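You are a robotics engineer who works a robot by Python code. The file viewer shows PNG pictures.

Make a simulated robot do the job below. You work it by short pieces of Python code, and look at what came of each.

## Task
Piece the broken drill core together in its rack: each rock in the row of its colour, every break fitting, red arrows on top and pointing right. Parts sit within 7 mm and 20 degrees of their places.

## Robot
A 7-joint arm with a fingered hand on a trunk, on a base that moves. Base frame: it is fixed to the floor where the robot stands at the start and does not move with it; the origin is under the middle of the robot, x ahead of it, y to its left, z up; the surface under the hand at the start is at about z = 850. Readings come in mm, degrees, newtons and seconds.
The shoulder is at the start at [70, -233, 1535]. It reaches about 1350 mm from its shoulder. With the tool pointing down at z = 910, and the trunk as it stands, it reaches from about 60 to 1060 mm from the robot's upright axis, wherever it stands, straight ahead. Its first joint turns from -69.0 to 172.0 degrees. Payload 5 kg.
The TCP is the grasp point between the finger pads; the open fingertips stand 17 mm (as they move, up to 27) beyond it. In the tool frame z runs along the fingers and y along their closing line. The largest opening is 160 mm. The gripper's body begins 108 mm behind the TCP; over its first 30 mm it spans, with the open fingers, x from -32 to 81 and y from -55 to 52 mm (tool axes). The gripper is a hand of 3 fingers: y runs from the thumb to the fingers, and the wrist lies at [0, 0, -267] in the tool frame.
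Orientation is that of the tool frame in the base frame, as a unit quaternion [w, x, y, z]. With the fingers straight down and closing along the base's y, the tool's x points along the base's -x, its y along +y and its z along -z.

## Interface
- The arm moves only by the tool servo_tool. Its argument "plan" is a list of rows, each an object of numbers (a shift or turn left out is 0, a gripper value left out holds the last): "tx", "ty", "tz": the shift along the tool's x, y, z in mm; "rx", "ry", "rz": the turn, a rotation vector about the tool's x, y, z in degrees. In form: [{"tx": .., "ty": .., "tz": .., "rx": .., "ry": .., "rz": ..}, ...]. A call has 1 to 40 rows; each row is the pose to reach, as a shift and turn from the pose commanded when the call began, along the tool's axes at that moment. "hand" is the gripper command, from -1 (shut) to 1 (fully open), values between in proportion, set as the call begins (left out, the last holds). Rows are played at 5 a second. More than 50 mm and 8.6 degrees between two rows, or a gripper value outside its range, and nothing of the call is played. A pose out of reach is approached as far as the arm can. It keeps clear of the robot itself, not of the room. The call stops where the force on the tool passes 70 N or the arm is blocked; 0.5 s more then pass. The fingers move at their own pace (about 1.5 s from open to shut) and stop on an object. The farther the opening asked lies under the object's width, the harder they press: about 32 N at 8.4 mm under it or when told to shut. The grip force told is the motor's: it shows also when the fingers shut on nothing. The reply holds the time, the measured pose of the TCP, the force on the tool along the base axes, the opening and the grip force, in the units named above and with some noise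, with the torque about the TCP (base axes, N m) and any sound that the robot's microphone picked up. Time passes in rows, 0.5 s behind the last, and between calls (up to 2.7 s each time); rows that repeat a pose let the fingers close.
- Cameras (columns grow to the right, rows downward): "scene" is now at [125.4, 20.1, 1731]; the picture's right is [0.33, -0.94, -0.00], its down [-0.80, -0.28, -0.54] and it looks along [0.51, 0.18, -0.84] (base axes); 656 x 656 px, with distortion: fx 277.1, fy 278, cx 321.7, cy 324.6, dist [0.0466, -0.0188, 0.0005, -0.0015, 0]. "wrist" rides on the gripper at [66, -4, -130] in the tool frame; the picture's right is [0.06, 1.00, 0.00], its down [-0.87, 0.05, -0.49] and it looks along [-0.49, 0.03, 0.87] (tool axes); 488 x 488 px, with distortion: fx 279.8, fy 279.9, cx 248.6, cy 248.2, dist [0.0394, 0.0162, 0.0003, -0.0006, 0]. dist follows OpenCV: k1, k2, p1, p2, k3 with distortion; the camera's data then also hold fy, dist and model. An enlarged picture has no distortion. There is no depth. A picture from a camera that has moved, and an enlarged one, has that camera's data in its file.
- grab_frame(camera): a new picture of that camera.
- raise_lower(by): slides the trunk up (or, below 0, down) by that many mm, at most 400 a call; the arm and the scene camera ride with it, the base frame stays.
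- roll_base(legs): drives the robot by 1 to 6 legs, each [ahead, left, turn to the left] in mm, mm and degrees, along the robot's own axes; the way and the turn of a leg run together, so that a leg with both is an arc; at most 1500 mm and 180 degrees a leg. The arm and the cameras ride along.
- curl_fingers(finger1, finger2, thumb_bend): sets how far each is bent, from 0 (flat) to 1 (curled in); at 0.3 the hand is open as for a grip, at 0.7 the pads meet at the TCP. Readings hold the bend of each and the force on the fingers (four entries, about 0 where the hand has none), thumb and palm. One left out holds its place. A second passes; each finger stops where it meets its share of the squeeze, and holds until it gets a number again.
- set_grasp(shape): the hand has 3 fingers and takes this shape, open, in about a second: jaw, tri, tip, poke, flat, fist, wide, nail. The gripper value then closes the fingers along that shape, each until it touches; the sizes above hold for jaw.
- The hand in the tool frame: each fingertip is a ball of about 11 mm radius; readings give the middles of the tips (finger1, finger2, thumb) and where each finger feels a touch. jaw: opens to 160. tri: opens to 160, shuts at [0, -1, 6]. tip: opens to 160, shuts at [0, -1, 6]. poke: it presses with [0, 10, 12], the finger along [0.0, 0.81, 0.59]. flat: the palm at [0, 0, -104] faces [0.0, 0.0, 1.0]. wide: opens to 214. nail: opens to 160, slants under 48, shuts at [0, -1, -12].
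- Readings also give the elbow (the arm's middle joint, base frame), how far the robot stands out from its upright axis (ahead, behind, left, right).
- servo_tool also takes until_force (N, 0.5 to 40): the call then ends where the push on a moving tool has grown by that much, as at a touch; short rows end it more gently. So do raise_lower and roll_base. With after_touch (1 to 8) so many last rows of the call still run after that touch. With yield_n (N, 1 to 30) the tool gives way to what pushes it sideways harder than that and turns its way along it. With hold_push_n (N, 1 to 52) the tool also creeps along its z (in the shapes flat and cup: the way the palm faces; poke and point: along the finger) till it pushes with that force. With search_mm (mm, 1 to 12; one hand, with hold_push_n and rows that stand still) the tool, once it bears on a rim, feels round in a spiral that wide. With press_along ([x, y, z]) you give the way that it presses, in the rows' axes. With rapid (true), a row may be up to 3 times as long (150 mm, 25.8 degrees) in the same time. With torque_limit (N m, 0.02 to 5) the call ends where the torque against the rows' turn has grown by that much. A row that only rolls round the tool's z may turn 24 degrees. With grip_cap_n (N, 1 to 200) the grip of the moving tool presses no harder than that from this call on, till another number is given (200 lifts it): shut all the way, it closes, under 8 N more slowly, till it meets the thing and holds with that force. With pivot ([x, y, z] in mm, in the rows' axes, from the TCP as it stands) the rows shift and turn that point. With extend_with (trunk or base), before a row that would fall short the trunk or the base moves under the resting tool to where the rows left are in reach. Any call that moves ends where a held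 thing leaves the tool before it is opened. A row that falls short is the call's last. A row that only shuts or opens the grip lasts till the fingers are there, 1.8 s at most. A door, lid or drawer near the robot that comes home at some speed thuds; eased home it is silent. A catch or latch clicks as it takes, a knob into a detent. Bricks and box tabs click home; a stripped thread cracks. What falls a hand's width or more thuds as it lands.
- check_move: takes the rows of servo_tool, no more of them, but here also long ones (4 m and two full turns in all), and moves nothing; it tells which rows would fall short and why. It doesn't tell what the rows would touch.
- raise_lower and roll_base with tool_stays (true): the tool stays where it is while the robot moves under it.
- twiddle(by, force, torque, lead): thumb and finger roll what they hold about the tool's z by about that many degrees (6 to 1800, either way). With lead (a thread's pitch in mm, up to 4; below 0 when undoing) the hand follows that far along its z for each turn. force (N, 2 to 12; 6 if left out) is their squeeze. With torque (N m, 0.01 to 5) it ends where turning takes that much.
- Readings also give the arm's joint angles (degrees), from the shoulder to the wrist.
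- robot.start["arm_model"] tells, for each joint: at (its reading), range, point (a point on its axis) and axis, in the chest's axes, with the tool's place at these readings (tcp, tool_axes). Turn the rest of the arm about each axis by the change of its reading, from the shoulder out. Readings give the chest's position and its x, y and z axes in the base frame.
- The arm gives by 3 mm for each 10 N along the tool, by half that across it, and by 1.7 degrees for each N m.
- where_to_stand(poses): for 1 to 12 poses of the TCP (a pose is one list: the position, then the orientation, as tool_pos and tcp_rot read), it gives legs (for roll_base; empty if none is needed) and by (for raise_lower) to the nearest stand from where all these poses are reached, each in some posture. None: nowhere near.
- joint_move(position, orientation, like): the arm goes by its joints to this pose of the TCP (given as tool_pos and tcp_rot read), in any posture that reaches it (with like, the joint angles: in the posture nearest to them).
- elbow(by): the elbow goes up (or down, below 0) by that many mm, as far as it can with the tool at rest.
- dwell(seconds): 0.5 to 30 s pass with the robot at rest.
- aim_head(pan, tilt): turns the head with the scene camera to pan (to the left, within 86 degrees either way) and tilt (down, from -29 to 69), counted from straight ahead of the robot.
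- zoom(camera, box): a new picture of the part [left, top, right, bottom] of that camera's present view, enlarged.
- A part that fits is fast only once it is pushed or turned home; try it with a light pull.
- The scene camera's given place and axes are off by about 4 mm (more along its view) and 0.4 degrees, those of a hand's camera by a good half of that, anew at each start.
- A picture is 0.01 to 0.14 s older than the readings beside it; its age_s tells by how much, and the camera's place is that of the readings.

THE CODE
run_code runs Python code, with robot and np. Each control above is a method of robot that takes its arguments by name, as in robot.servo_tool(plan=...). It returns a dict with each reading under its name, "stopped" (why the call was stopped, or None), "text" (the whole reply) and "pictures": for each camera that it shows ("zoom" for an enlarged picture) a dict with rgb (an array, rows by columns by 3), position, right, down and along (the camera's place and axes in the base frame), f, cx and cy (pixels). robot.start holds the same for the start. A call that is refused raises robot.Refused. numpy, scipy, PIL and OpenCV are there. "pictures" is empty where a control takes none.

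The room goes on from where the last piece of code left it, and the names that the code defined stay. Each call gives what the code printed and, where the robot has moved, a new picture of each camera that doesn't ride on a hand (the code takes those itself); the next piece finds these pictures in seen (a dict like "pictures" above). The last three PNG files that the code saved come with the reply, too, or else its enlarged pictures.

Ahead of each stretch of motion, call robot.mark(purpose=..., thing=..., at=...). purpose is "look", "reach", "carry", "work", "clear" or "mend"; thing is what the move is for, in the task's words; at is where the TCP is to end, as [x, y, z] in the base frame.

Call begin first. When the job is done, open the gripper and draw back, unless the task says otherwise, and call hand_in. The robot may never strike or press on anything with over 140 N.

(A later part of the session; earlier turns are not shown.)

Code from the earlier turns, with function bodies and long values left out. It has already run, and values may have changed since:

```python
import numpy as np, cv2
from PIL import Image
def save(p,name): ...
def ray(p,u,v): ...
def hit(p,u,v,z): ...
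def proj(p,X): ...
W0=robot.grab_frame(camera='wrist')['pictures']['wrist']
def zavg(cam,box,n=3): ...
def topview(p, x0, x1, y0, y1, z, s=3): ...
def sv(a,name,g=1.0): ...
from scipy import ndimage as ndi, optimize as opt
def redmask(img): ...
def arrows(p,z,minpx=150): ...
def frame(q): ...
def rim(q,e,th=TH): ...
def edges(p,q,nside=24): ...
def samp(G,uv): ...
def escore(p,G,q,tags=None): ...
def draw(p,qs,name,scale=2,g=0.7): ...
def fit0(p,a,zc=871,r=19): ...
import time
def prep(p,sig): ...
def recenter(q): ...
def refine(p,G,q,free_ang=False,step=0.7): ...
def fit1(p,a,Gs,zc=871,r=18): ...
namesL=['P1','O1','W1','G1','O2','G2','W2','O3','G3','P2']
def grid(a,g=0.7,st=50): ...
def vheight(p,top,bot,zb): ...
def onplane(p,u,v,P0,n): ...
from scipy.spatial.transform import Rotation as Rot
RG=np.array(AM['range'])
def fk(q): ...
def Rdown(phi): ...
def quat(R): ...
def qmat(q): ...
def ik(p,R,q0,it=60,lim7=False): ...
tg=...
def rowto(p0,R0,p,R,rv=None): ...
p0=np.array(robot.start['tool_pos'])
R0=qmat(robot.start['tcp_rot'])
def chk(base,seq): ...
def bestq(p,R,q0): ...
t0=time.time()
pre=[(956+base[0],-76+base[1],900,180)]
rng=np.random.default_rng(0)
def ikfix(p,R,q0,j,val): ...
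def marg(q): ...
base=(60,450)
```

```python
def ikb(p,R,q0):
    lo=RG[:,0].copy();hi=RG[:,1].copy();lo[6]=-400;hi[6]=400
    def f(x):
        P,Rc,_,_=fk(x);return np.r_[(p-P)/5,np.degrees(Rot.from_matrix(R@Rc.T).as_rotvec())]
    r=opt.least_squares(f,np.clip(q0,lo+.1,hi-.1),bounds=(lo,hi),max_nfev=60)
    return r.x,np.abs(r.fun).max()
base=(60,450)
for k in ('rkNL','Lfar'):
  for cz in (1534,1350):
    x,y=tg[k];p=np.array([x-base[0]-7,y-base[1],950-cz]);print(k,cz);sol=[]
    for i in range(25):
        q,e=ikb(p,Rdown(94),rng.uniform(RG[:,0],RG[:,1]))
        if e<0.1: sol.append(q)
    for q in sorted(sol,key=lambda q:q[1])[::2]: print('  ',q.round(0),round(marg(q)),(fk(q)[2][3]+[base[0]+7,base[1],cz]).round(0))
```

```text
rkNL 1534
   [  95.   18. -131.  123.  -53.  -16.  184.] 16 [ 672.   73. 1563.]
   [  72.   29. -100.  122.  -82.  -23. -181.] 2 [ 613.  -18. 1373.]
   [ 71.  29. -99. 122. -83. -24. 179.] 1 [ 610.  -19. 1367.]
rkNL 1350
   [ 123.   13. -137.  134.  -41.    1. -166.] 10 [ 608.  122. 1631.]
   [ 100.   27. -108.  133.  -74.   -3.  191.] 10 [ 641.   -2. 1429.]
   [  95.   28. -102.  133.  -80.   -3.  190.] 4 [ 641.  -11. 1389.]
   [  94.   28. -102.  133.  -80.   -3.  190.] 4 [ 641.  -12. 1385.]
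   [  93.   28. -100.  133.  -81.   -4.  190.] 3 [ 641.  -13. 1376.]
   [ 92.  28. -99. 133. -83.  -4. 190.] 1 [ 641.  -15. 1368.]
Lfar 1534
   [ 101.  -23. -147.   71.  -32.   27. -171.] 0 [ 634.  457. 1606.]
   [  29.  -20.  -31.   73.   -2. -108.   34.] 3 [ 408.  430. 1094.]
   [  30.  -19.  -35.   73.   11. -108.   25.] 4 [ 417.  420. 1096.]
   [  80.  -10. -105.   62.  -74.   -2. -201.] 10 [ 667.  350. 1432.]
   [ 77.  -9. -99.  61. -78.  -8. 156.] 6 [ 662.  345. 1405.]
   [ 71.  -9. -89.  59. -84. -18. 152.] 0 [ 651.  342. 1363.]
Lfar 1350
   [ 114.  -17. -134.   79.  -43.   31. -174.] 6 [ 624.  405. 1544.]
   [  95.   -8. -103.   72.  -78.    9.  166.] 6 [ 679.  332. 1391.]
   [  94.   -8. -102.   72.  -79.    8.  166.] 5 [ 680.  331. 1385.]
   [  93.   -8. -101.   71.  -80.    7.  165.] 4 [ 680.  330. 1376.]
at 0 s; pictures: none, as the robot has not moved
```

```python
def bestq(p,R,q0):
    q0,e=ikb(p,R,np.array(q0,float))
    if e>0.1: return q0,-99
    def con(x):
        P,Rc,_,_=fk(x[:7]);return np.r_[(p-P)/5,np.degrees(Rot.from_matrix(R@Rc.T).as_rotvec())]
    cons=[dict(type='eq',fun=con),dict(type='ineq',fun=lambda x:np.r_[x[:6]-RG[:6,0]-x[7],RG[:6,1]-x[:6]-x[7]])]
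    r=opt.minimize(lambda x:-x[7],np.r_[q0,marg(q0)],constraints=cons,method='SLSQP',options=dict(maxiter=60,ftol=1e-2))
    return r.x[:7],r.x[7]
for base,cz in [((60,450),1534),((60,550),1534),((60,550),1400),((120,550),1534),((0,550),1400)]:
    print(base,cz)
    for k,(x,y) in tg.items():
        o=[]
        for z in (880,970):
            q,m=bestq(np.array([x-base[0]-7,y-base[1],z-cz]),Rdown(-86),[85,15,-115,100,-65,-15,0])
            o.append(f'{q.round(0)} m{m:.0f} elb{(fk(q)[2][3]+[base[0]+7,base[1],cz]).round(0)}')
        print('  ',k,*o)
```

```text
(60, 450) 1534
   Lfar [  74.  -11. -104.   55.  -72.   -7.  -27.] m12 elb[ 650.  362. 1375.] [  81.   -9. -104.   64.  -74.   -2.  -20.] m-99 elb[ 671.  344. 1446.]
   Lnear [  76.   -8. -114.   97.  -70.  -17.   11.] m-99 elb[ 660.  331. 1386.] [  85.   -9. -112.  104.  -70.  -10.   18.] m-99 elb[ 676.  338. 1475.]
   Rfar [  82.   51. -119.   63.  -56.   10.  -77.] m28 elb[ 501. -198. 1466.] [  84.   56. -108.   69.  -67.    5.  -80.] m-99 elb[ 468. -228. 1490.]
   Rnear [  79.   79. -117.  100.  -54.   -8.  -75.] m30 elb[ 266. -325. 1494.] [  97.   83. -126.  106.  -63.   -6.  -72.] m21 elb[ 233. -334. 1528.]
   rkNL [  76.   25. -115.  117.  -67.  -24.   -5.] m-99 elb[ 633.    9. 1400.] [  85.   25. -115.  124.  -69.  -18.    2.] m-99 elb[ 648.    9. 1479.]
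   rkNR [  75.   63. -113.  116.  -59.  -21.  -45.] m-99 elb[ 405. -263. 1450.] [  84.   66. -113.  122.  -67.  -16.  -40.] m-99 elb[ 390. -278. 1496.]
   rkFL [  85.   19. -121.   93.  -58.   -6.  -20.] m26 elb[ 668.   72. 1469.] [  93.   19. -122.   99.  -59.   -1.  -15.] m25 elb[ 670.   65. 1550.]
   rkFR [  84.   47. -119.   92.  -56.   -5.  -49.] m28 elb[ 536. -165. 1477.] [  94.   48. -123.   98.  -60.   -1.  -46.] m24 elb[ 527. -178. 1544.]
(60, 550) 1534
   Lfar [  81.   -2. -116.   71.  -63.   -0.  -19.] m21 elb[ 680.  375. 1433.] [  90.   -2. -118.   78.  -63.    6.  -13.] m21 elb[ 690.  369. 1521.]
   Lnear [  82.   -1. -121.  108.  -62.  -17.   13.] m22 elb[ 681.  365. 1436.] [  91.   -2. -119.  114.  -63.  -11.   19.] m21 elb[ 690.  370. 1527.]
   Rfar [  74.   53. -106.   51.  -61.    9.  -92.] m-99 elb[ 480. -108. 1430.] [  82.   58. -107.   59.  -66.    8.  -90.] m-99 elb[ 456. -136. 1483.]
   Rnear [  77.   81. -114.   91.  -53.   -2.  -85.] m-99 elb[ 244. -230. 1494.] [  84.   86. -111.   96.  -64.   -3.  -85.] m20 elb[ 204. -238. 1516.]
   rkNL [  76.   37. -115.  120.  -65.  -26.  -15.] m-99 elb[ 578.    5. 1407.] [  86.   37. -117.  128.  -68.  -20.   -7.] m16 elb[ 594.    6. 1491.]
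   rkNR [  80.   70. -118.  111.  -55.  -16.  -57.] m29 elb[ 347. -196. 1480.] [  86.   74. -114.  117.  -66.  -13.  -53.] m-99 elb[ 315. -211. 1508.]
   rkFL [  85.   28. -121.   96.  -58.   -8.  -27.] m26 elb[ 636.   84. 1471.] [  93.   29. -122.  102.  -59.   -3.  -22.] m25 elb[ 636.   76. 1549.]
   rkFR [  84.   53. -119.   87.  -56.   -2.  -59.] m28 elb[ 493. -107. 1479.] [  94.   55. -123.   93.  -60.    1.  -56.] m24 elb[ 480. -120. 1541.]
(60, 550) 1400
   Lfar [  94.   -1. -118.   81.  -62.    9.  -11.] m22 elb[ 689.  366. 1428.] [  96.    2. -109.   84.  -72.    9.  -12.] m-99 elb[ 689.  339. 1454.]
   Lnear [  95.   -2. -117.  117.  -63.   -7.   22.] m21 elb[ 688.  370. 1438.] [ 104.   -1. -114.  122.  -62.    1.   26.] m22 elb[ 675.  364. 1529.]
   Rfar [  95.   55. -126.   61.  -63.   18.  -85.] m21 elb[ 473. -126. 1410.] [  96.   60. -112.   64.  -75.   10.  -89.] m-99 elb[ 441. -149. 1421.]
   Rnear [  89.   88. -110.   98.  -70.   -3.  -84.] m14 elb[ 188. -240. 1389.] [  98.   90. -107.  100.  -81.   -1.  -84.] m3 elb[ 167. -242. 1397.]
   rkNL [  88.   39. -113.  130.  -72.  -16.   -5.] m-99 elb[ 590.   -3. 1376.] [  98.   39. -112.  135.  -74.   -7.    0.] m-99 elb[ 585.   -7. 1454.]
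   rkNR [ 102.   74. -128.  120.  -65.  -10.  -51.] m19 elb[ 316. -211. 1420.] [ 119.   75. -135.  125.  -72.   -3.  -48.] m12 elb[ 294. -215. 1464.]
   rkFL [  98.   29. -123.  105.  -60.   -0.  -21.] m24 elb[ 632.   73. 1453.] [ 107.   30. -124.  109.  -61.    6.  -18.] m23 elb[ 617.   70. 1530.]
   rkFR [  99.   55. -125.   96.  -62.    3.  -54.] m22 elb[ 473. -124. 1437.] [ 110.   56. -129.   99.  -66.    7.  -53.] m18 elb[ 457. -128. 1496.]
(120, 550) 1534
   Lfar [  78.    1. -111.   79.  -67.   -8.  -15.] m-99 elb[ 737.  345. 1410.] [  86.    2. -110.   86.  -69.   -3.  -10.] m-99 elb[ 749.  334. 1482.]
   Lnear [  76.   -1. -117.  112.  -69.  -23.   18.] m-99 elb[ 730.  360. 1385.] [  89.   -4. -118.  119.  -65.  -14.   27.] m19 elb[ 746.  394. 1510.]
   Rfar [  81.   58. -118.   63.  -55.   11.  -85.] m29 elb[ 504. -142. 1468.] [  82.   66. -106.   71.  -65.    3.  -87.] m-99 elb[ 451. -177. 1489.]
   Rnear [  76.   86. -115.   96.  -52.   -4.  -86.] m32 elb[ 253. -239. 1505.] [  84.   92. -111.  101.  -64.   -5.  -85.] m20 elb[ 207. -243. 1521.]
   rkNL [  73.   38. -116.  126.  -67.  -31.  -10.] m-99 elb[ 628.   -1. 1389.] [  82.   38. -115.  134.  -71.  -24.   -1.] m-99 elb[ 646.   -0. 1460.]
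   rkNR [  73.   75. -113.  117.  -56.  -20.  -57.] m-99 elb[ 357. -214. 1471.] [  84.   79. -114.  124.  -65.  -17.  -53.] m-99 elb[ 328. -225. 1507.]
   rkFL [  84.   30. -121.  104.  -58.  -12.  -23.] m26 elb[ 686.   65. 1467.] [  93.   31. -123.  110.  -60.   -7.  -17.] m24 elb[ 688.   59. 1547.]
   rkFR [  83.   58. -119.   96.  -56.   -7.  -57.] m28 elb[ 514. -137. 1481.] [  94.   60. -124.  102.  -61.   -3.  -54.] m23 elb[ 501. -149. 1541.]
(0, 550) 1400
   Lfar [  93.   -3. -118.   70.  -64.   12.  -18.] m20 elb[ 628.  384. 1412.] [  96.    0. -109.   74.  -72.   11.  -19.] m-99 elb[ 629.  355. 1446.]
   Lnear [  96.   -0. -118.  112.  -61.   -4.   15.] m23 elb[ 629.  353. 1448.] [ 105.    1. -116.  116.  -60.    4.   19.] m24 elb[ 614.  348. 1538.]
   Rfar [  91.   47. -126.   46.  -63.   24.  -89.] m21 elb[ 474.  -71. 1390.] [  89.   51. -100.   45.  -81.    7.  -99.] m-99 elb[ 451.  -94. 1388.]
   Rnear [ 105.   80. -129.   92.  -66.    2.  -83.] m18 elb[ 196. -229. 1412.] [ 123.   82. -138.   95.  -75.    4.  -83.] m9 elb[ 174. -232. 1438.]
   rkNL [  90.   38. -114.  123.  -70.  -12.  -11.] m-99 elb[ 534.    3. 1391.] [ 103.   37. -117.  128.  -68.   -4.   -6.] m16 elb[ 529.    7. 1490.]
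   rkNR [ 102.   68. -127.  114.  -64.   -6.  -52.] m20 elb[ 303. -192. 1428.] [ 102.   72. -115.  117.  -76.   -2.  -50.] m-99 elb[ 271. -205. 1431.]
   rkFL [  97.   27. -123.   96.  -60.    4.  -26.] m24 elb[ 583.   95. 1450.] [ 106.   27. -124.  100.  -61.   10.  -23.] m23 elb[ 569.   91. 1524.]
   rkFR [  98.   50. -125.   87.  -62.    7.  -57.] m22 elb[ 453.  -91. 1435.] [ 100.   54. -115.   89.  -73.    6.  -58.] m-99 elb[ 428. -112. 1449.]
at 0 s; pictures: none, as the robot has not moved
```

```python
print('table back',hit(W0,132,277,850),hit(W0,380,278,850),'table right',hit(W0,110,180,850))
P=robot.start['pictures']['scene']
print('table front',[hit(P,u,v,856).round(0) for u,v in [(440,396),(300,361),(170,329),(0,288)]])
print('fence floor',[hit(P,u,v,0).round(0) for u,v in [(408,420),(402,490)]])
print('wall floor',[hit(P,u,v,0).round(0) for u,v in [(100,318),(260,358)]])
base=(60,550);off=np.array([base[0]+7,base[1],1534])
qs=np.array(robot.start['joint angles'])
for nm,tp,ph in [('O5',(665,-64,1010),92),('O5b',(665,-64,1010),-88),('mid',(700,200,1050),-86),('P2',(535,602,1000),-87),('W2',(594,722,1000),-89)]:
    q1,m=bestq(np.array(tp)-off,Rdown(ph),[85,45,-115,90,-60,-5,100 if ph>0 else -50]);print(nm,q1.round(0),m)
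    for t in np.linspace(0,1,7):
        Pp,Rc,pts,_=fk(qs+(q1-qs)*t);print('   ',(Pp+off).round(0),'z',Rc[:,2].round(2),'wr',(pts[5]+off).round(0),'el',(pts[3]+off).round(0))
```

```text
table back [1143.80036368 -237.15562598  850.        ] [1122.81796743  127.95824804  850.        ] table right [ 999.9561921  -242.90418075  850.        ]
table front [array([ 522., -239.,  856.]), array([487., 229., 856.]), array([453., 726., 856.]), array([ 399., 1470.,  856.])]
fence floor [array([ 696., -327.,    0.]), array([ 328., -355.,    0.])]
wall floor [array([ 689., 1952.,    0.]), array([773., 700.,   0.])]
O5 [  90.   76. -112.  102.  -69.   -4.  113.] -99
    [1014.  476. 1072.] z [ 0.01 -0.   -1.  ] wr [1011.  477. 1339.] el [ 536.  382. 1152.]
    [1142.  395. 1219.] z [ 0.53 -0.29 -0.8 ] wr [1001.  472. 1432.] el [ 584.  259. 1209.]
    [1195.  370. 1319.] z [ 0.82 -0.28 -0.5 ] wr [ 976.  445. 1452.] el [ 598.  138. 1283.]
    [1185.  333. 1308.] z [ 0.89 -0.12 -0.43] wr [ 946.  366. 1422.] el [ 576.   23. 1364.]
    [1105.  223. 1208.] z [ 0.78 -0.04 -0.62] wr [ 896.  234. 1374.] el [ 515.  -79. 1439.]
    [ 931.   61. 1090.] z [ 0.47 -0.06 -0.88] wr [ 805.   76. 1325.] el [ 419. -161. 1496.]
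    [ 665.  -64. 1010.] z [ 0.  0. -1.] wr [ 665.  -64. 1276.] el [ 298. -217. 1524.]
O5b [ 103.   74. -128.  103.  -65.   -2.  -65.] 19.415980657443562
    [1014.  476. 1072.] z [ 0.01 -0.   -1.  ] wr [1011.  477. 1339.] el [ 536.  382. 1152.]
    [1149.  418. 1248.] z [ 0.57 -0.29 -0.77] wr [ 999.  496. 1453.] el [ 595.  264. 1224.]
    [1201.  414. 1360.] z [ 0.86 -0.26 -0.44] wr [ 972.  483. 1477.] el [ 616.  146. 1314.]
    [1192.  377. 1343.] z [ 0.92 -0.09 -0.38] wr [ 946.  401. 1443.] el [ 596.   32. 1406.]
    [1116.  247. 1232.] z [ 0.8  -0.03 -0.59] wr [ 902.  255. 1391.] el [ 533.  -70. 1486.]
    [ 939.   62. 1104.] z [ 0.48 -0.07 -0.87] wr [ 811.   81. 1337.] el [ 434. -154. 1540.]
    [ 665.  -64. 1010.] z [ 0.  0. -1.] wr [ 665.  -64. 1277.] el [ 311. -213. 1554.]
mid [ 104.   53. -127.  116.  -64.   -3.  -35.] 20.435916988774274
    [1014.  476. 1072.] z [ 0.01 -0.   -1.  ] wr [1011.  477. 1339.] el [ 536.  382. 1152.]
    [1140.  485. 1275.] z [ 0.61 -0.22 -0.76] wr [ 978.  544. 1479.] el [ 598.  298. 1224.]
    [1163.  564. 1409.] z [ 0.91 -0.09 -0.4 ] wr [ 921.  587. 1516.] el [ 633.  212. 1309.]
    [1121.  620. 1394.] z [ 0.93  0.18 -0.32] wr [ 873.  571. 1480.] el [ 639.  125. 1399.]
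    [1041.  566. 1267.] z [ 0.77  0.3  -0.56] wr [ 835.  485. 1416.] el [ 615.   40. 1483.]
    [ 909.  397. 1127.] z [ 0.47  0.18 -0.87] wr [ 784.  348. 1358.] el [ 561.  -41. 1554.]
    [ 700.  200. 1050.] z [-0.  0. -1.] wr [ 700.  200. 1317.] el [ 483. -113. 1601.]
P2 [  93.   10. -119.  124.  -64.  -13.   17.] 20.143059439802617
    [1014.  476. 1072.] z [ 0.01 -0.   -1.  ] wr [1011.  477. 1339.] el [ 536.  382. 1152.]
    [1104.  595. 1275.] z [ 0.59 -0.1  -0.8 ] wr [ 946.  622. 1487.] el [ 587.  367. 1211.]
    [1066.  782. 1423.] z [ 0.88  0.14 -0.44] wr [ 830.  743. 1541.] el [ 627.  351. 1274.]
    [ 923.  948. 1429.] z [ 0.8   0.52 -0.3 ] wr [ 709.  810. 1508.] el [ 657.  331. 1340.]
    [ 752.  994. 1292.] z [ 0.51  0.71 -0.49] wr [ 616.  806. 1422.] el [ 677.  309. 1409.]
    [ 619.  867. 1108.] z [ 0.22  0.51 -0.83] wr [ 561.  730. 1329.] el [ 688.  282. 1478.]
    [ 535.  602. 1000.] z [-0.  0. -1.] wr [ 535.  602. 1267.] el [ 688.  252. 1549.]
W2 [  94.   -1. -118.  109.  -62.   -4.   16.] 22.23057819056599
    [1014.  476. 1072.] z [ 0.01 -0.   -1.  ] wr [1011.  477. 1339.] el [ 536.  382. 1152.]
    [1109.  620. 1264.] z [ 0.58 -0.07 -0.81] wr [ 953.  640. 1480.] el [ 587.  385. 1214.]
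    [1076.  826. 1414.] z [ 0.87  0.19 -0.46] wr [ 845.  777. 1538.] el [ 626.  386. 1280.]
    [ 933. 1012. 1432.] z [ 0.77  0.56 -0.31] wr [ 728.  862. 1515.] el [ 656.  385. 1348.]
    [ 762. 1078. 1304.] z [ 0.46  0.74 -0.49] wr [ 639.  881. 1436.] el [ 676.  381. 1419.]
    [ 642.  972. 1119.] z [ 0.18  0.53 -0.83] wr [ 595.  831. 1340.] el [ 688.  372. 1490.]
    [ 594.  722. 1000.] z [ 0. -0. -1.] wr [ 594.  722. 1267.] el [ 690.  360. 1564.]
at 0 s; pictures: none, as the robot has not moved
```

```python
LOG=[];ST={}
def upd(r):
    ST['r']=r;ST['p']=np.array(r['tool_pos'],float);ST['R']=qmat(r['tcp_rot']);LOG.append({k:v for k,v in r.items() if k!='pictures'});return r
def phi_of(R): return np.degrees(np.arctan2(R[1,0],R[0,0]))
def brief(r):
    R=qmat(r['tcp_rot'])
    print('t',r['time_s'],'pos',r['tool_pos'],'phi %.2f'%phi_of(R),'z',R[:2,2].round(4),'F',r['ft_force'],'w',r['width'],'g',r['grasp_force'],'q',r['joint angles'],'stop',r['stopped'])
upd(robot.start)
def hv(w): return float(np.clip(w/80-1,-1,1))
Rt=Rot.from_rotvec([0,-np.radians(15),0]).as_matrix()@Rdown(180)
tp=np.array([820,-76,1030.])
sl=[0.08,0.27,0.5,0.73,0.92,1]
rv=np.degrees(Rot.from_matrix(ST['R'].T@Rt).as_rotvec())
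rows=[rowto(ST['p'],ST['R'],ST['p']+(tp-ST['p'])*s,None,rv*min(1,s*1.5)) for s in sl]
print(Rt[:,2],robot.check_move(plan=rows)['text'])
```

```text
[ 0.25881905  0.         -0.96592583] every row is in reach
fingertips at the last pose, as now bent (base frame): [[807.0, 14.0, 1021.0], [836.0, 14.0, 1029.0], [821.0, -168.0, 1027.0]]
at 0 s; pictures: scene
```

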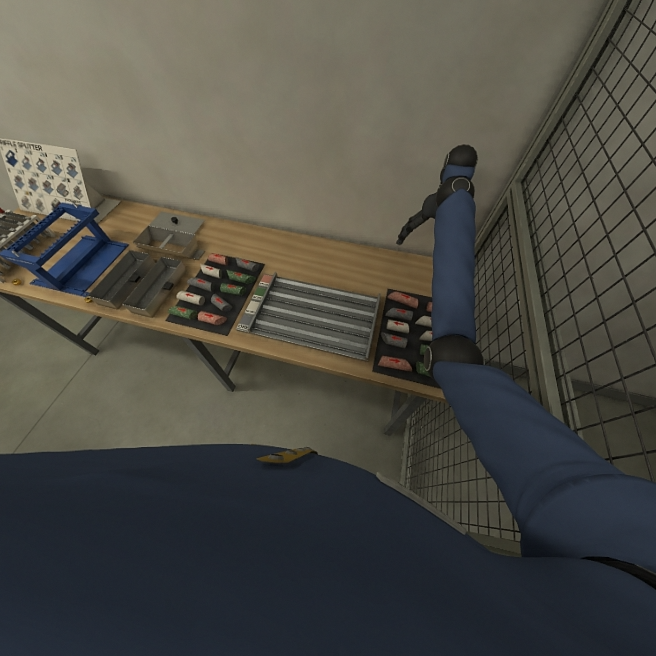

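```python
WP=[]
def wpic(tag,n=2):
    ps=[robot.grab_frame(camera='wrist') for _ in range(n)]
    p=dict(ps[-1]['pictures']['wrist']);p['rgb']=np.mean([x['pictures']['wrist']['rgb'].astype(float) for x in ps],0)
    for k in('position','right','down','along'): p[k]=np.mean([x['pictures']['wrist'][k] for x in ps],0)
    p['tag']=tag;p['tp']=ST['p'].copy();p['tR']=ST['R'].copy();p['tips']=ST['r']['fingertips'];WP.append(p);return p
robot.mark(purpose='reach',thing='first ore piece',at=[820,-76,1030])
r=upd(robot.servo_tool(plan=rows,hand=hv(46)));brief(r)
w=wpic('back');sv(cv2.resize(w['rgb'],None,fx=2,fy=2),'w.png',0.6)
print(r['fingertips'])
robot.mark(purpose='reach',thing='first ore piece',at=[880,474,1030])
r=upd(robot.roll_base(legs=[[60,550,0]]));print(r['text'])
```

```text
t 2.5 pos [820.5, -75.3, 1032.8] phi 179.91 z [ 0.2617 -0.0042] F [0.3, -0.4, 0.1] w 44.6 g 0.1 q [23.0, 0.1, -18.1, 102.5, 6.5, -110.0, -78.2] stop None
[[15.0, 32.2, 6.1], [-15.4, 31.9, 6.5], [0.2, -34.1, 4.8]]
time_s: 6.0
tool_pos: [880.0, 468.1, 1032.9]
tcp_rot: [0.132, 0.002, 0.991, -0.001]
ft_force: [0.1, 0.5, -0.2]
torque: [0.01, 0.02, 0.0]
width: 44.9
grasp_force: 0.1
shape: jaw
bend: [0.59, 0.59, 0.59]
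finger forces: [0.0, 0.0, 0.1, 0.1, 0.0, 0.1]
fingertips: [[15.4, 32.7, 6.4], [-15.0, 32.8, 6.4], [-0.4, -34.3, 4.6]]
joint angles: [23.0, 0.0, -18.1, 102.5, 6.5, -110.0, -78.2]
elbow: [379.0, 324.8, 1032.4]
trunk travel left (down, up): [-926.0, 14.0]
robot x, y, heading: [59.6, 547.5, -0.0]
stands out: [850.0, 280.0, 280.0, 309.0]
chest position: [67.6, 542.7, 1534.4]
chest axes: [[1.0, -0.0032, -0.0038], [0.0032, 1.0, 0.0017], [0.0038, -0.0017, 1.0]]
head pan, tilt: [19.2, 57.2]
at 6 s; pictures: scene, w.png
```

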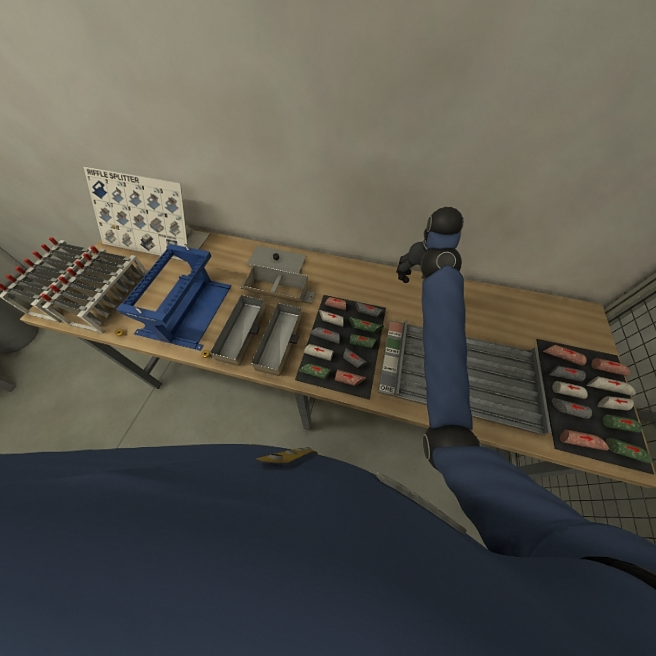

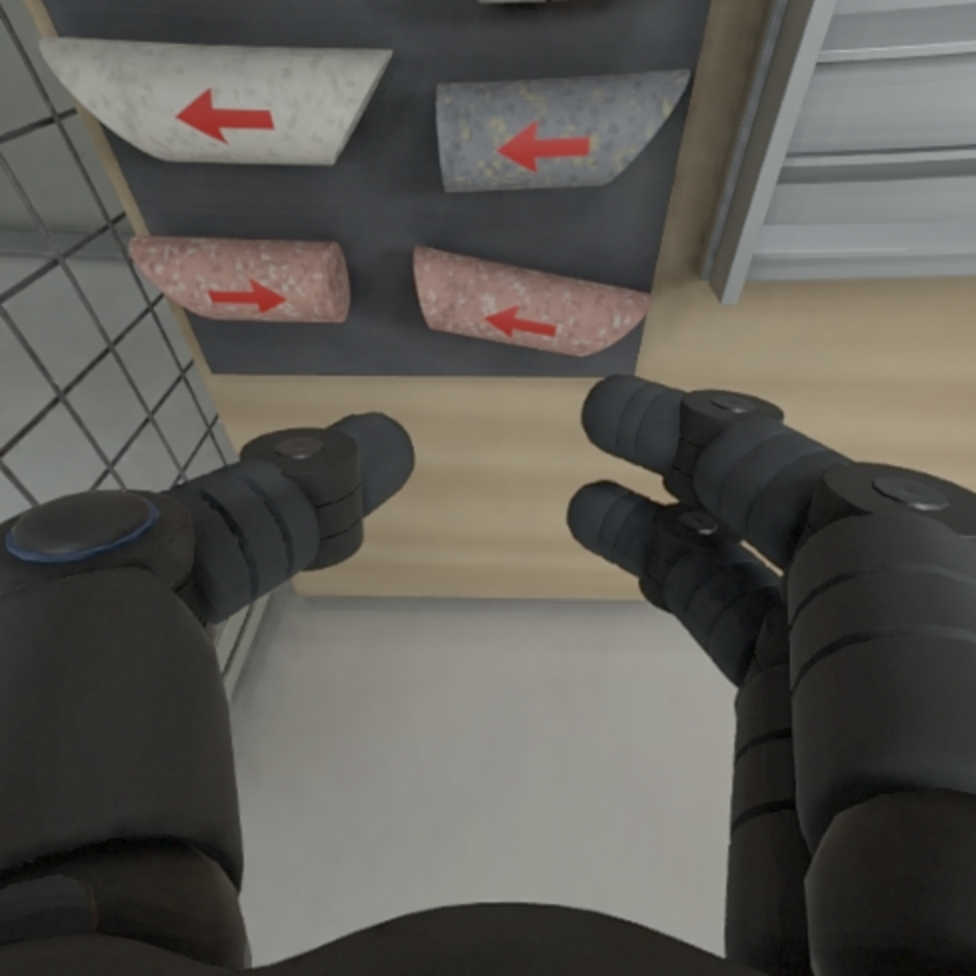

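```python
S1={'L':zavg('scene',[288,286,398,396]),'R':zavg('scene',[526,335,656,475]),'R1':zavg('scene',[546,335,656,445]),'R2':zavg('scene',[546,375,656,485])}
for k in S1: print(k,S1[k]['rgb'].shape,S1[k]['f'],S1[k]['position'])
w1=wpic('stand')
AL1=arrows(S1['L'],896);AR1=arrows(S1['R'],896)
for a in AL1+AR1: print(a['c'].round(1),round(a['yaw'],1),round(a['len'],1),a['n'])
sv(cv2.resize(S1['R']['rgb'],None,fx=2,fy=2),'sR.png',0.7);sv(cv2.resize(w1['rgb'],None,fx=2,fy=2),'w.png',0.6)
```

```text
L (656, 656, 3) 1655.5 [ 184.5  565.1 1731.4]
R (656, 656, 3) 1331.9 [ 184.5  565.1 1731.4]
R1 (656, 656, 3) 1688.6 [ 184.5  565.1 1731.4]
R2 (656, 656, 3) 1669.9 [ 184.5  565.1 1731.4]
[810.4 722.1] 90.8 33.5 480
[819.4 599.9] -94.3 33.9 496
[738.4 719.4] -92.6 32.6 498
[747.1 595. ] -89.6 33.5 541
[666.2 712.2] 88.1 33.5 580
[681.8 588. ] 97.0 34.0 598
[592.1 715.9] 91.4 33.6 630
[605.6 598.4] 70.8 34.5 694
[524.2 703.7] -89.1 34.1 723
[533.5 598. ] -88.4 34.3 807
[855.5 -63.4] -98.8 33.6 445
[ 852.3 -192.3] 94.5 34.3 493
[782.4 -61.7] -85.1 34.4 497
[ 782.6 -181.2] -87.0 33.3 505
[724.7 -62.2] 95.6 33.6 521
[ 724.1 -188.8] 102.3 34.1 575
[662.3 -65.5] 93.2 34.0 620
[ 662.9 -190.8] -82.3 34.5 653
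[576.6 -75.9] -82.3 34.6 749
[ 587.4 -191.9] -91.6 34.0 762
at 6 s; pictures: sR.png, w.png
```

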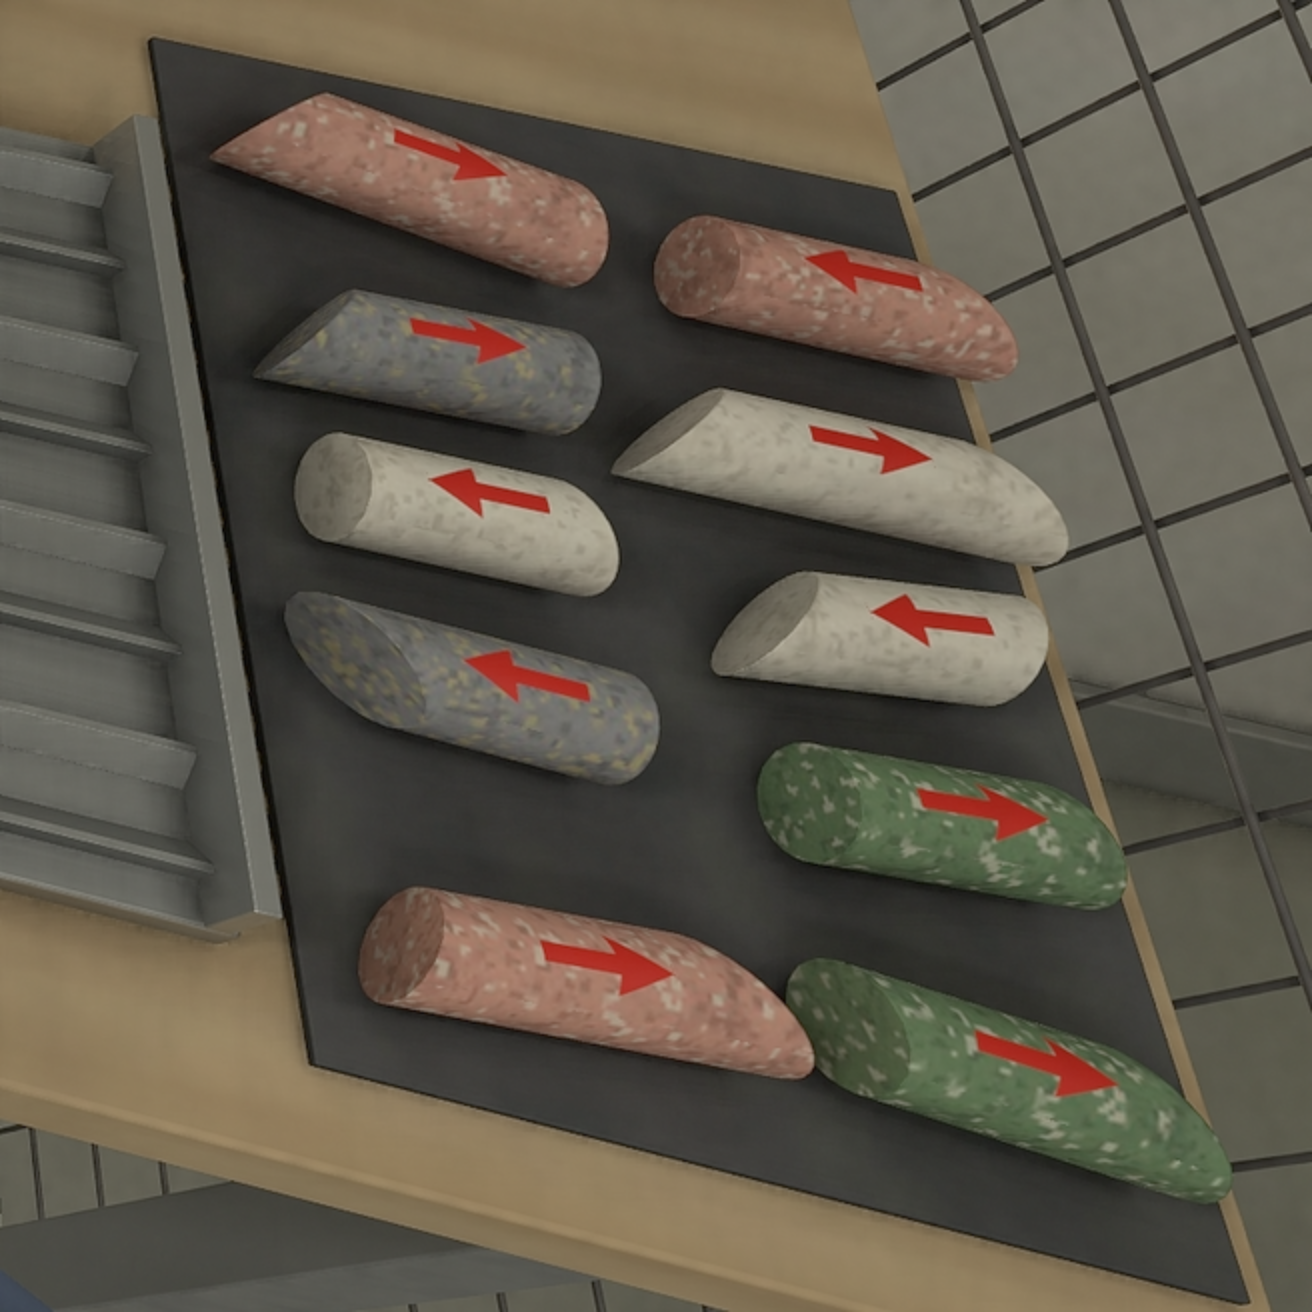

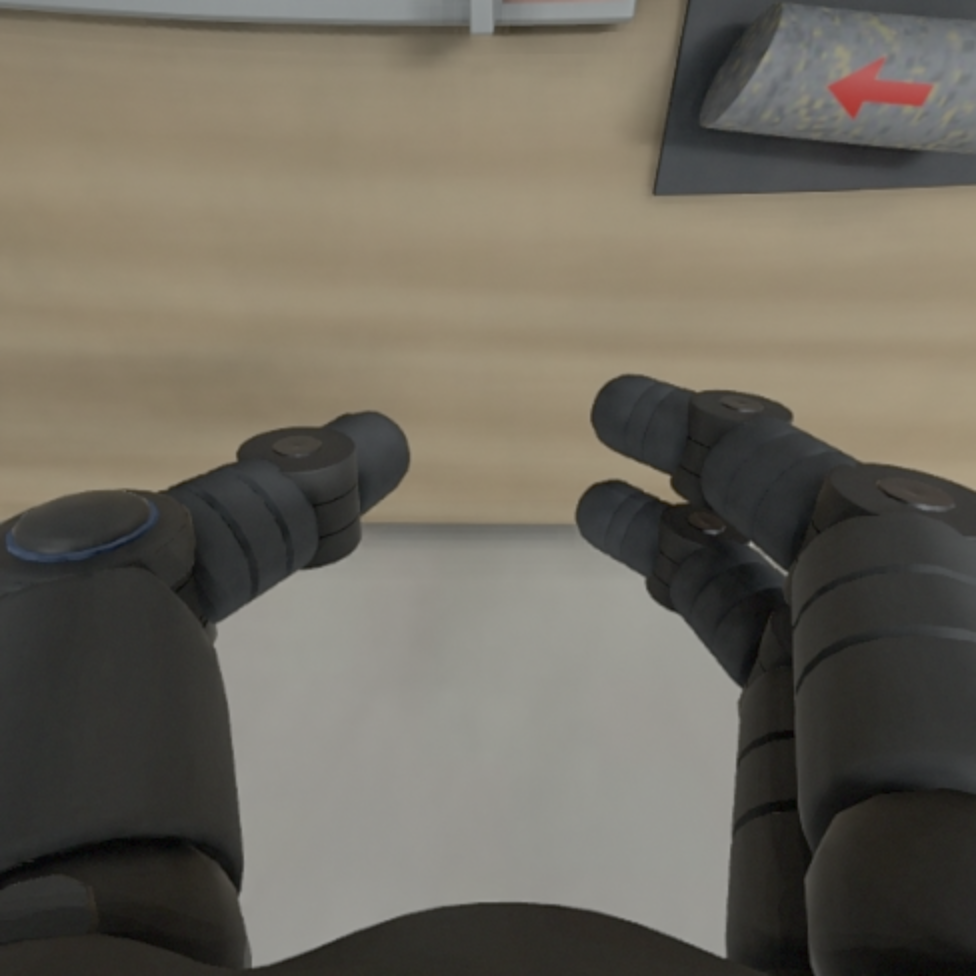

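```python
GR1=(prep(S1['R'],1.6),prep(S1['R'],0.8));GL1=(prep(S1['L'],1.8),prep(S1['L'],0.9))
namesR1=['P3','P5','O4','W4','W3','W5','O5','G4','P4','G5']
Q1={}
for p,Gs,A,nm in((S1['L'],GL1,AL1,namesL),(S1['R'],GR1,AR1,namesR1)):
    for a,k in zip(A,nm):
        q,qf=fit1(p,a,Gs,zc=878);Q1[k]=q
        print(k,q[:4].round(1),'L',round(q[8]-q[5],1),'tail',q[6],'head',q[9],'free',qf[[6,9]].round(1))
draw(S1['L'],{k:Q1[k] for k in namesL},'fL.png');draw(S1['R'],{k:Q1[k] for k in namesR1},'fR.png')
```

```text
P1 [810.9 723.1 878.   89.7] L 69.9 tail -20.0 head 20.0 free [-20.2  20.5]
O1 [819.7 599.1 878.  -92.9] L 90.3 tail -40.0 head 20.0 free [-39.9  20.2]
W1 [738.6 718.  878.  -91.1] L 84.9 tail -40.0 head -20.0 free [-39.9 -20.2]
G1 [747.3 594.1 878.  -88.4] L 100.0 tail -40.0 head 40.0 free [-40.2  40.1]
O2 [666.6 713.  878.   87.8] L 89.7 tail -20.0 head 40.0 free [-20.4  40.4]
G2 [682.1 588.5 878.   96.3] L 85.0 tail 20.0 head 0.0 free [20.1 -0.3]
W2 [592.3 716.6 878.   90.9] L 90.0 tail 0.0 head 20.0 free [ 0.1 20.3]
O3 [606.  598.8 878.   70.2] L 75.1 tail 20.0 head -20.0 free [ 20.  -20.2]
G3 [524.4 703.  878.  -88.5] L 79.6 tail 40.0 head 20.0 free [40.3 19.8]
P2 [533.8 597.5 878.  -87.5] L 80.2 tail 0.0 head 40.0 free [ 0.3 39.9]
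P3 [855.7 -64.5 878.  -97.6] L 95.2 tail 40.0 head -20.0 free [ 40.2 -19.6]
P5 [ 852.6 -193.1  878.    92.9] L 78.6 tail 40.0 head 0.0 free [39.7 -0.1]
O4 [782.9 -62.1 878.  -84. ] L 80.2 tail 40.0 head 0.0 free [40.  -0.6]
W4 [ 782.9 -181.8  878.   -85.8] L 95.2 tail 40.0 head -40.0 free [ 40.2 -40.2]
W3 [724.9 -61.1 878.   95. ] L 70.3 tail -20.0 head 0.0 free [-20.7   0.5]
W5 [ 724.1 -188.   878.   101.6] L 70.2 tail 20.0 head 40.0 free [19.3 40.3]
O5 [662.5 -64.6 878.   92.2] L 75.1 tail 0.0 head -40.0 free [ -0.2 -39.5]
G4 [ 663.3 -191.2  878.   -81.6] L 70.0 tail 0.0 head -20.0 free [  0.7 -20.3]
P4 [576.9 -76.4 878.  -81.9] L 90.2 tail 20.0 head -40.0 free [ 20.3 -40.1]
G5 [ 587.7 -192.4  878.   -90.9] L 74.9 tail -20.0 head -40.0 free [-19.  -40.4]
at 6 s; pictures: fL.png, fR.png
```

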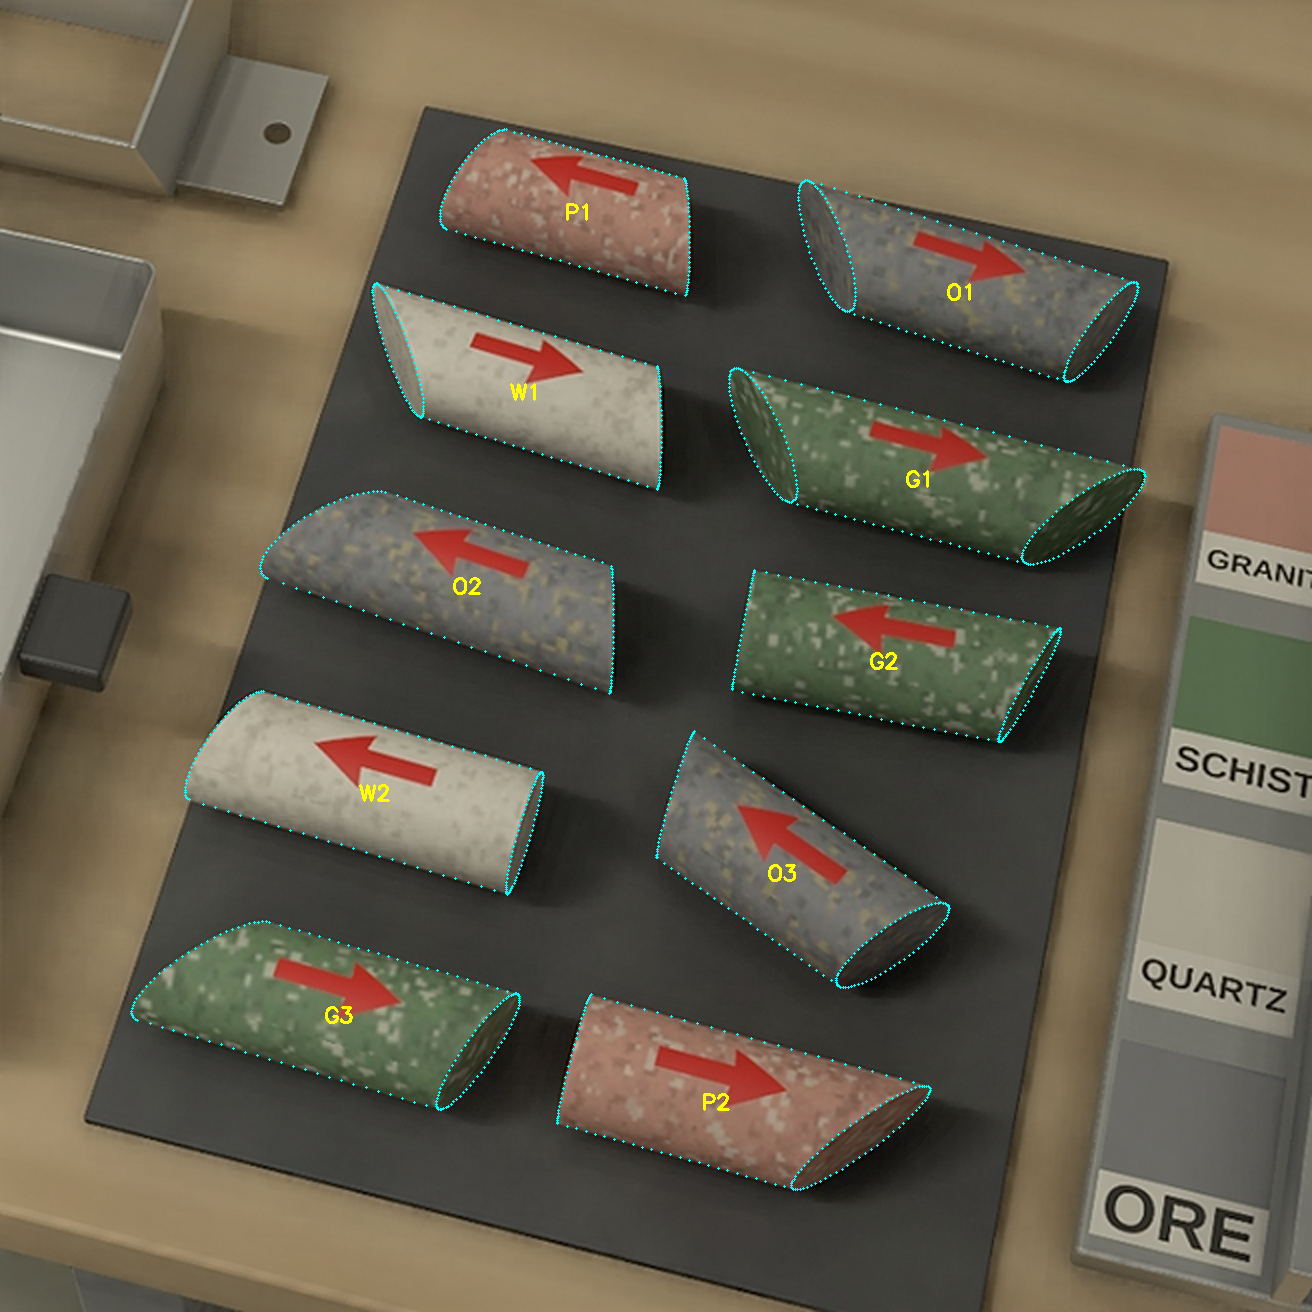

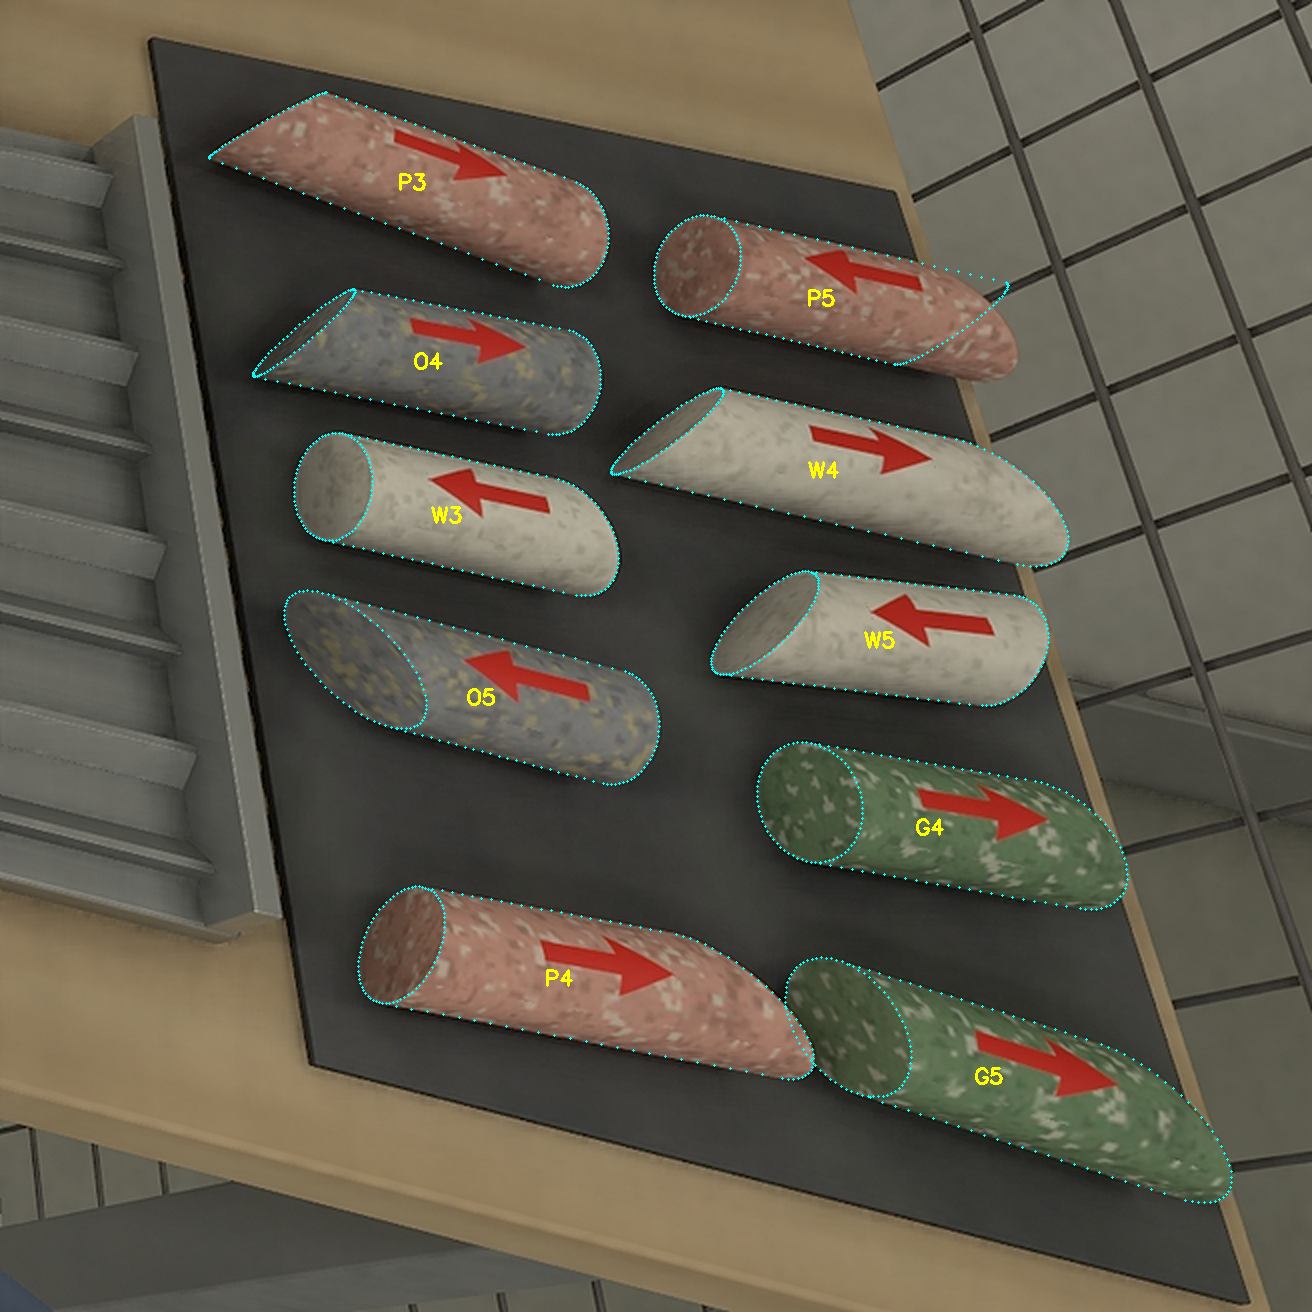

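```python
SPEC={'O5':(0,-40,75),'O1':(-40,20,90),'O3':(20,-20,75),'O2':(-20,40,90),'O4':(40,0,80),
'W2':(0,20,90),'W5':(20,40,70),'W4':(40,-40,95),'W1':(-40,-20,85),'W3':(-20,0,70),
'G4':(0,-20,70),'G5':(-20,-40,75),'G1':(-40,40,100),'G3':(40,20,80),'G2':(20,0,85),
'P2':(0,40,80),'P3':(40,-20,95),'P1':(-20,20,70),'P4':(20,-40,90),'P5':(-40,0,75)}
ROWS=[['O5','O1','O3','O2','O4'],['W2','W5','W4','W1','W3'],['G4','G5','G1','G3','G2'],['P2','P3','P1','P4','P5']]
def mkq(k,x,y,z,yaw):
    a,b,L=SPEC[k];return np.array([x,y,z,yaw,18,-L/2,a,0,L/2,b,0],float)
q=mkq('P5',852.5,-191.3,878,93);q=refine(S1['R'],GR1[0],q);q=refine(S1['R'],GR1[1],q,True,0.4);print(recenter(q).round(1));Q1['P5']=recenter(q)
def intool(p):
    R=p['tR'];t=p['tp'];o=dict(p)
    o['position']=R.T@(p['position']-t)
    for k in('right','down','along'): o[k]=R.T@p[k]
    return o
for w in WP: 
    t=intool(w);print(t['position'].round(2),t['right'].round(4),t['down'].round(4),t['along'].round(4))
t=intool(w1)
def tri(t,uv1,uv2,dx):
    f=lambda X:np.r_[proj(t,X)[0]-uv1,proj(t,X-[dx,0,0])[0]-uv2]
    r=opt.least_squares(f,[20,40,-20.]);return r.x.round(1),r.fun.round(1)
h=lambda u,v:np.array([(u+.5)/2-.5,(v+.5)/2-.5])
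print('distal pin',tri(t,h(738,403),h(706,522),30))
for nm,uv,x in[('f1 dist',h(738,403),27),('f1 mid',h(912,492),29),('th dist',h(297,446),13),('th mid',h(82,524),16)]:
    print(nm,onplane(t,*uv,np.array([x,0,0]),np.array([1,0,0])).round(1))
im=cv2.resize(np.clip(255*(w1['rgb']/255)**0.5,0,255).astype(np.uint8),None,fx=3,fy=3,interpolation=cv2.INTER_CUBIC)
def sphere_outline(p,C,r,n=60):
    o=p['position'];d=C-o;D=np.linalg.norm(d);d=d/D;a=np.cross(d,[0.3,0.5,0.8]);a/=np.linalg.norm(a);b=np.cross(d,a)
    rr=r*np.sqrt(1-r*r/D/D);cc=C-d*r*r/D;th=np.linspace(0,2*np.pi,n,endpoint=False)
    return proj(p,cc+rr*(np.outer(np.cos(th),a)+np.outer(np.sin(th),b)))
for C in w1['tips']:
    for u in sphere_outline(t,np.array(C),11): cv2.circle(im,(int((u[0]+.5)*3),int((u[1]+.5)*3)),1,(255,255,0),-1)
Image.fromarray(im[450:1150,100:1464]).save('w.png')
```

```text
[ 852.7 -191.   878.    93.4   18.   -37.3  -41.1    0.    37.3    0.1    0. ]
[  66.07   -4.64 -128.46] [ 0.0639  0.998  -0.0016] [-0.8697  0.0549 -0.4906] [-0.4895  0.0327  0.8715]
[  63.88   -4.56 -128.08] [ 0.064   0.998  -0.0004] [-0.8699  0.0556 -0.4901] [-0.4891  0.0317  0.8717]
distal pin (array([ 25.3,  50.1, -12.4]), array([ 0.6,  0.2, -0.7, -0.2]))
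f1 dist [ 27.   47.5 -17.2]
f1 mid [ 29.   55.8 -57.9]
th dist [ 13.  -43.2 -20.5]
th mid [ 16.  -61.7 -57.5]
at 6 s; pictures: w.png
```

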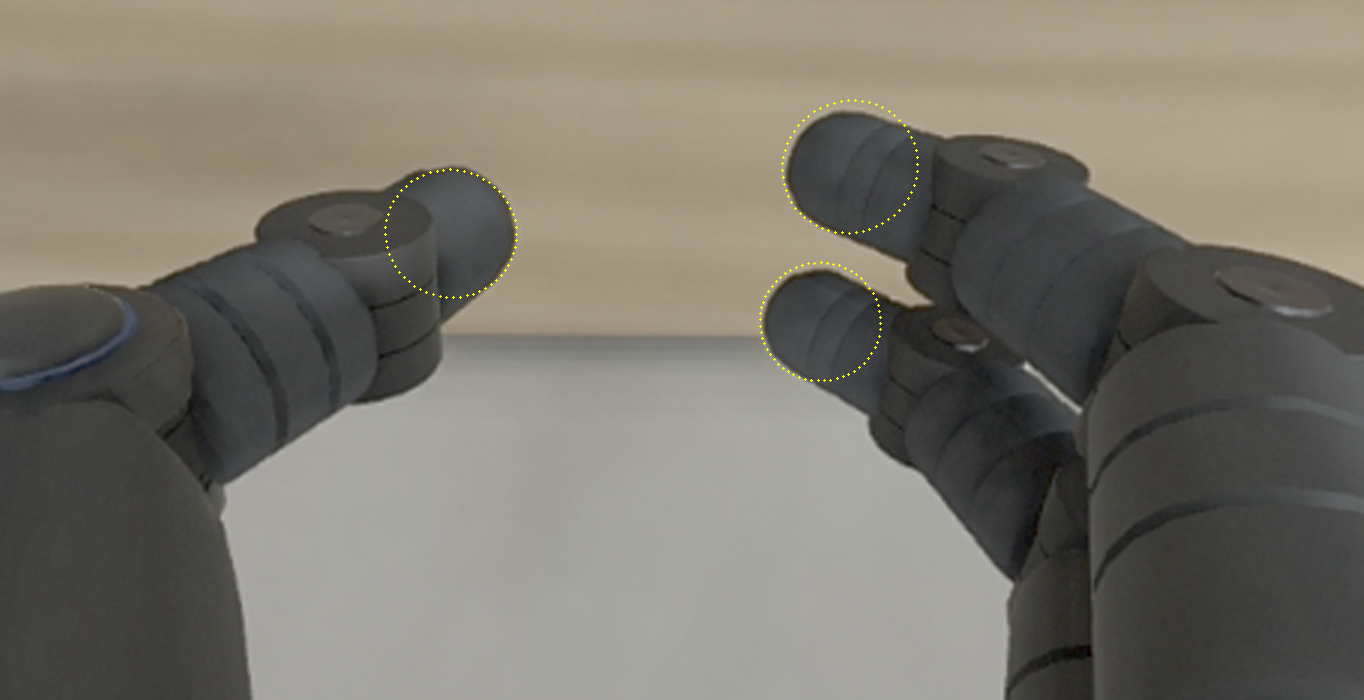

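```python
rr=robot.grab_frame(camera='wrist');print([k for k in rr.keys()]);print(rr['text'])
H1=zavg('scene',[385,235,440,290])
if 'tool_pos' in rr: upd(rr)
im=cv2.resize(np.clip(255*(H1['rgb']/255)**0.45,0,255).astype(np.uint8),None,fx=2,fy=2,interpolation=cv2.INTER_CUBIC)
for C in ST['r']['fingertips']:
    for u in sphere_outline(H1,ST['p']+ST['R']@np.array(C),11): cv2.circle(im,(int((u[0]+.5)*2),int((u[1]+.5)*2)),1,(255,255,0),-1)
Image.fromarray(im).save('hand.png')
```

```text
['stopped', 'text', 'taken', 'pictures']
taken
at 6 s; pictures: hand.png
```

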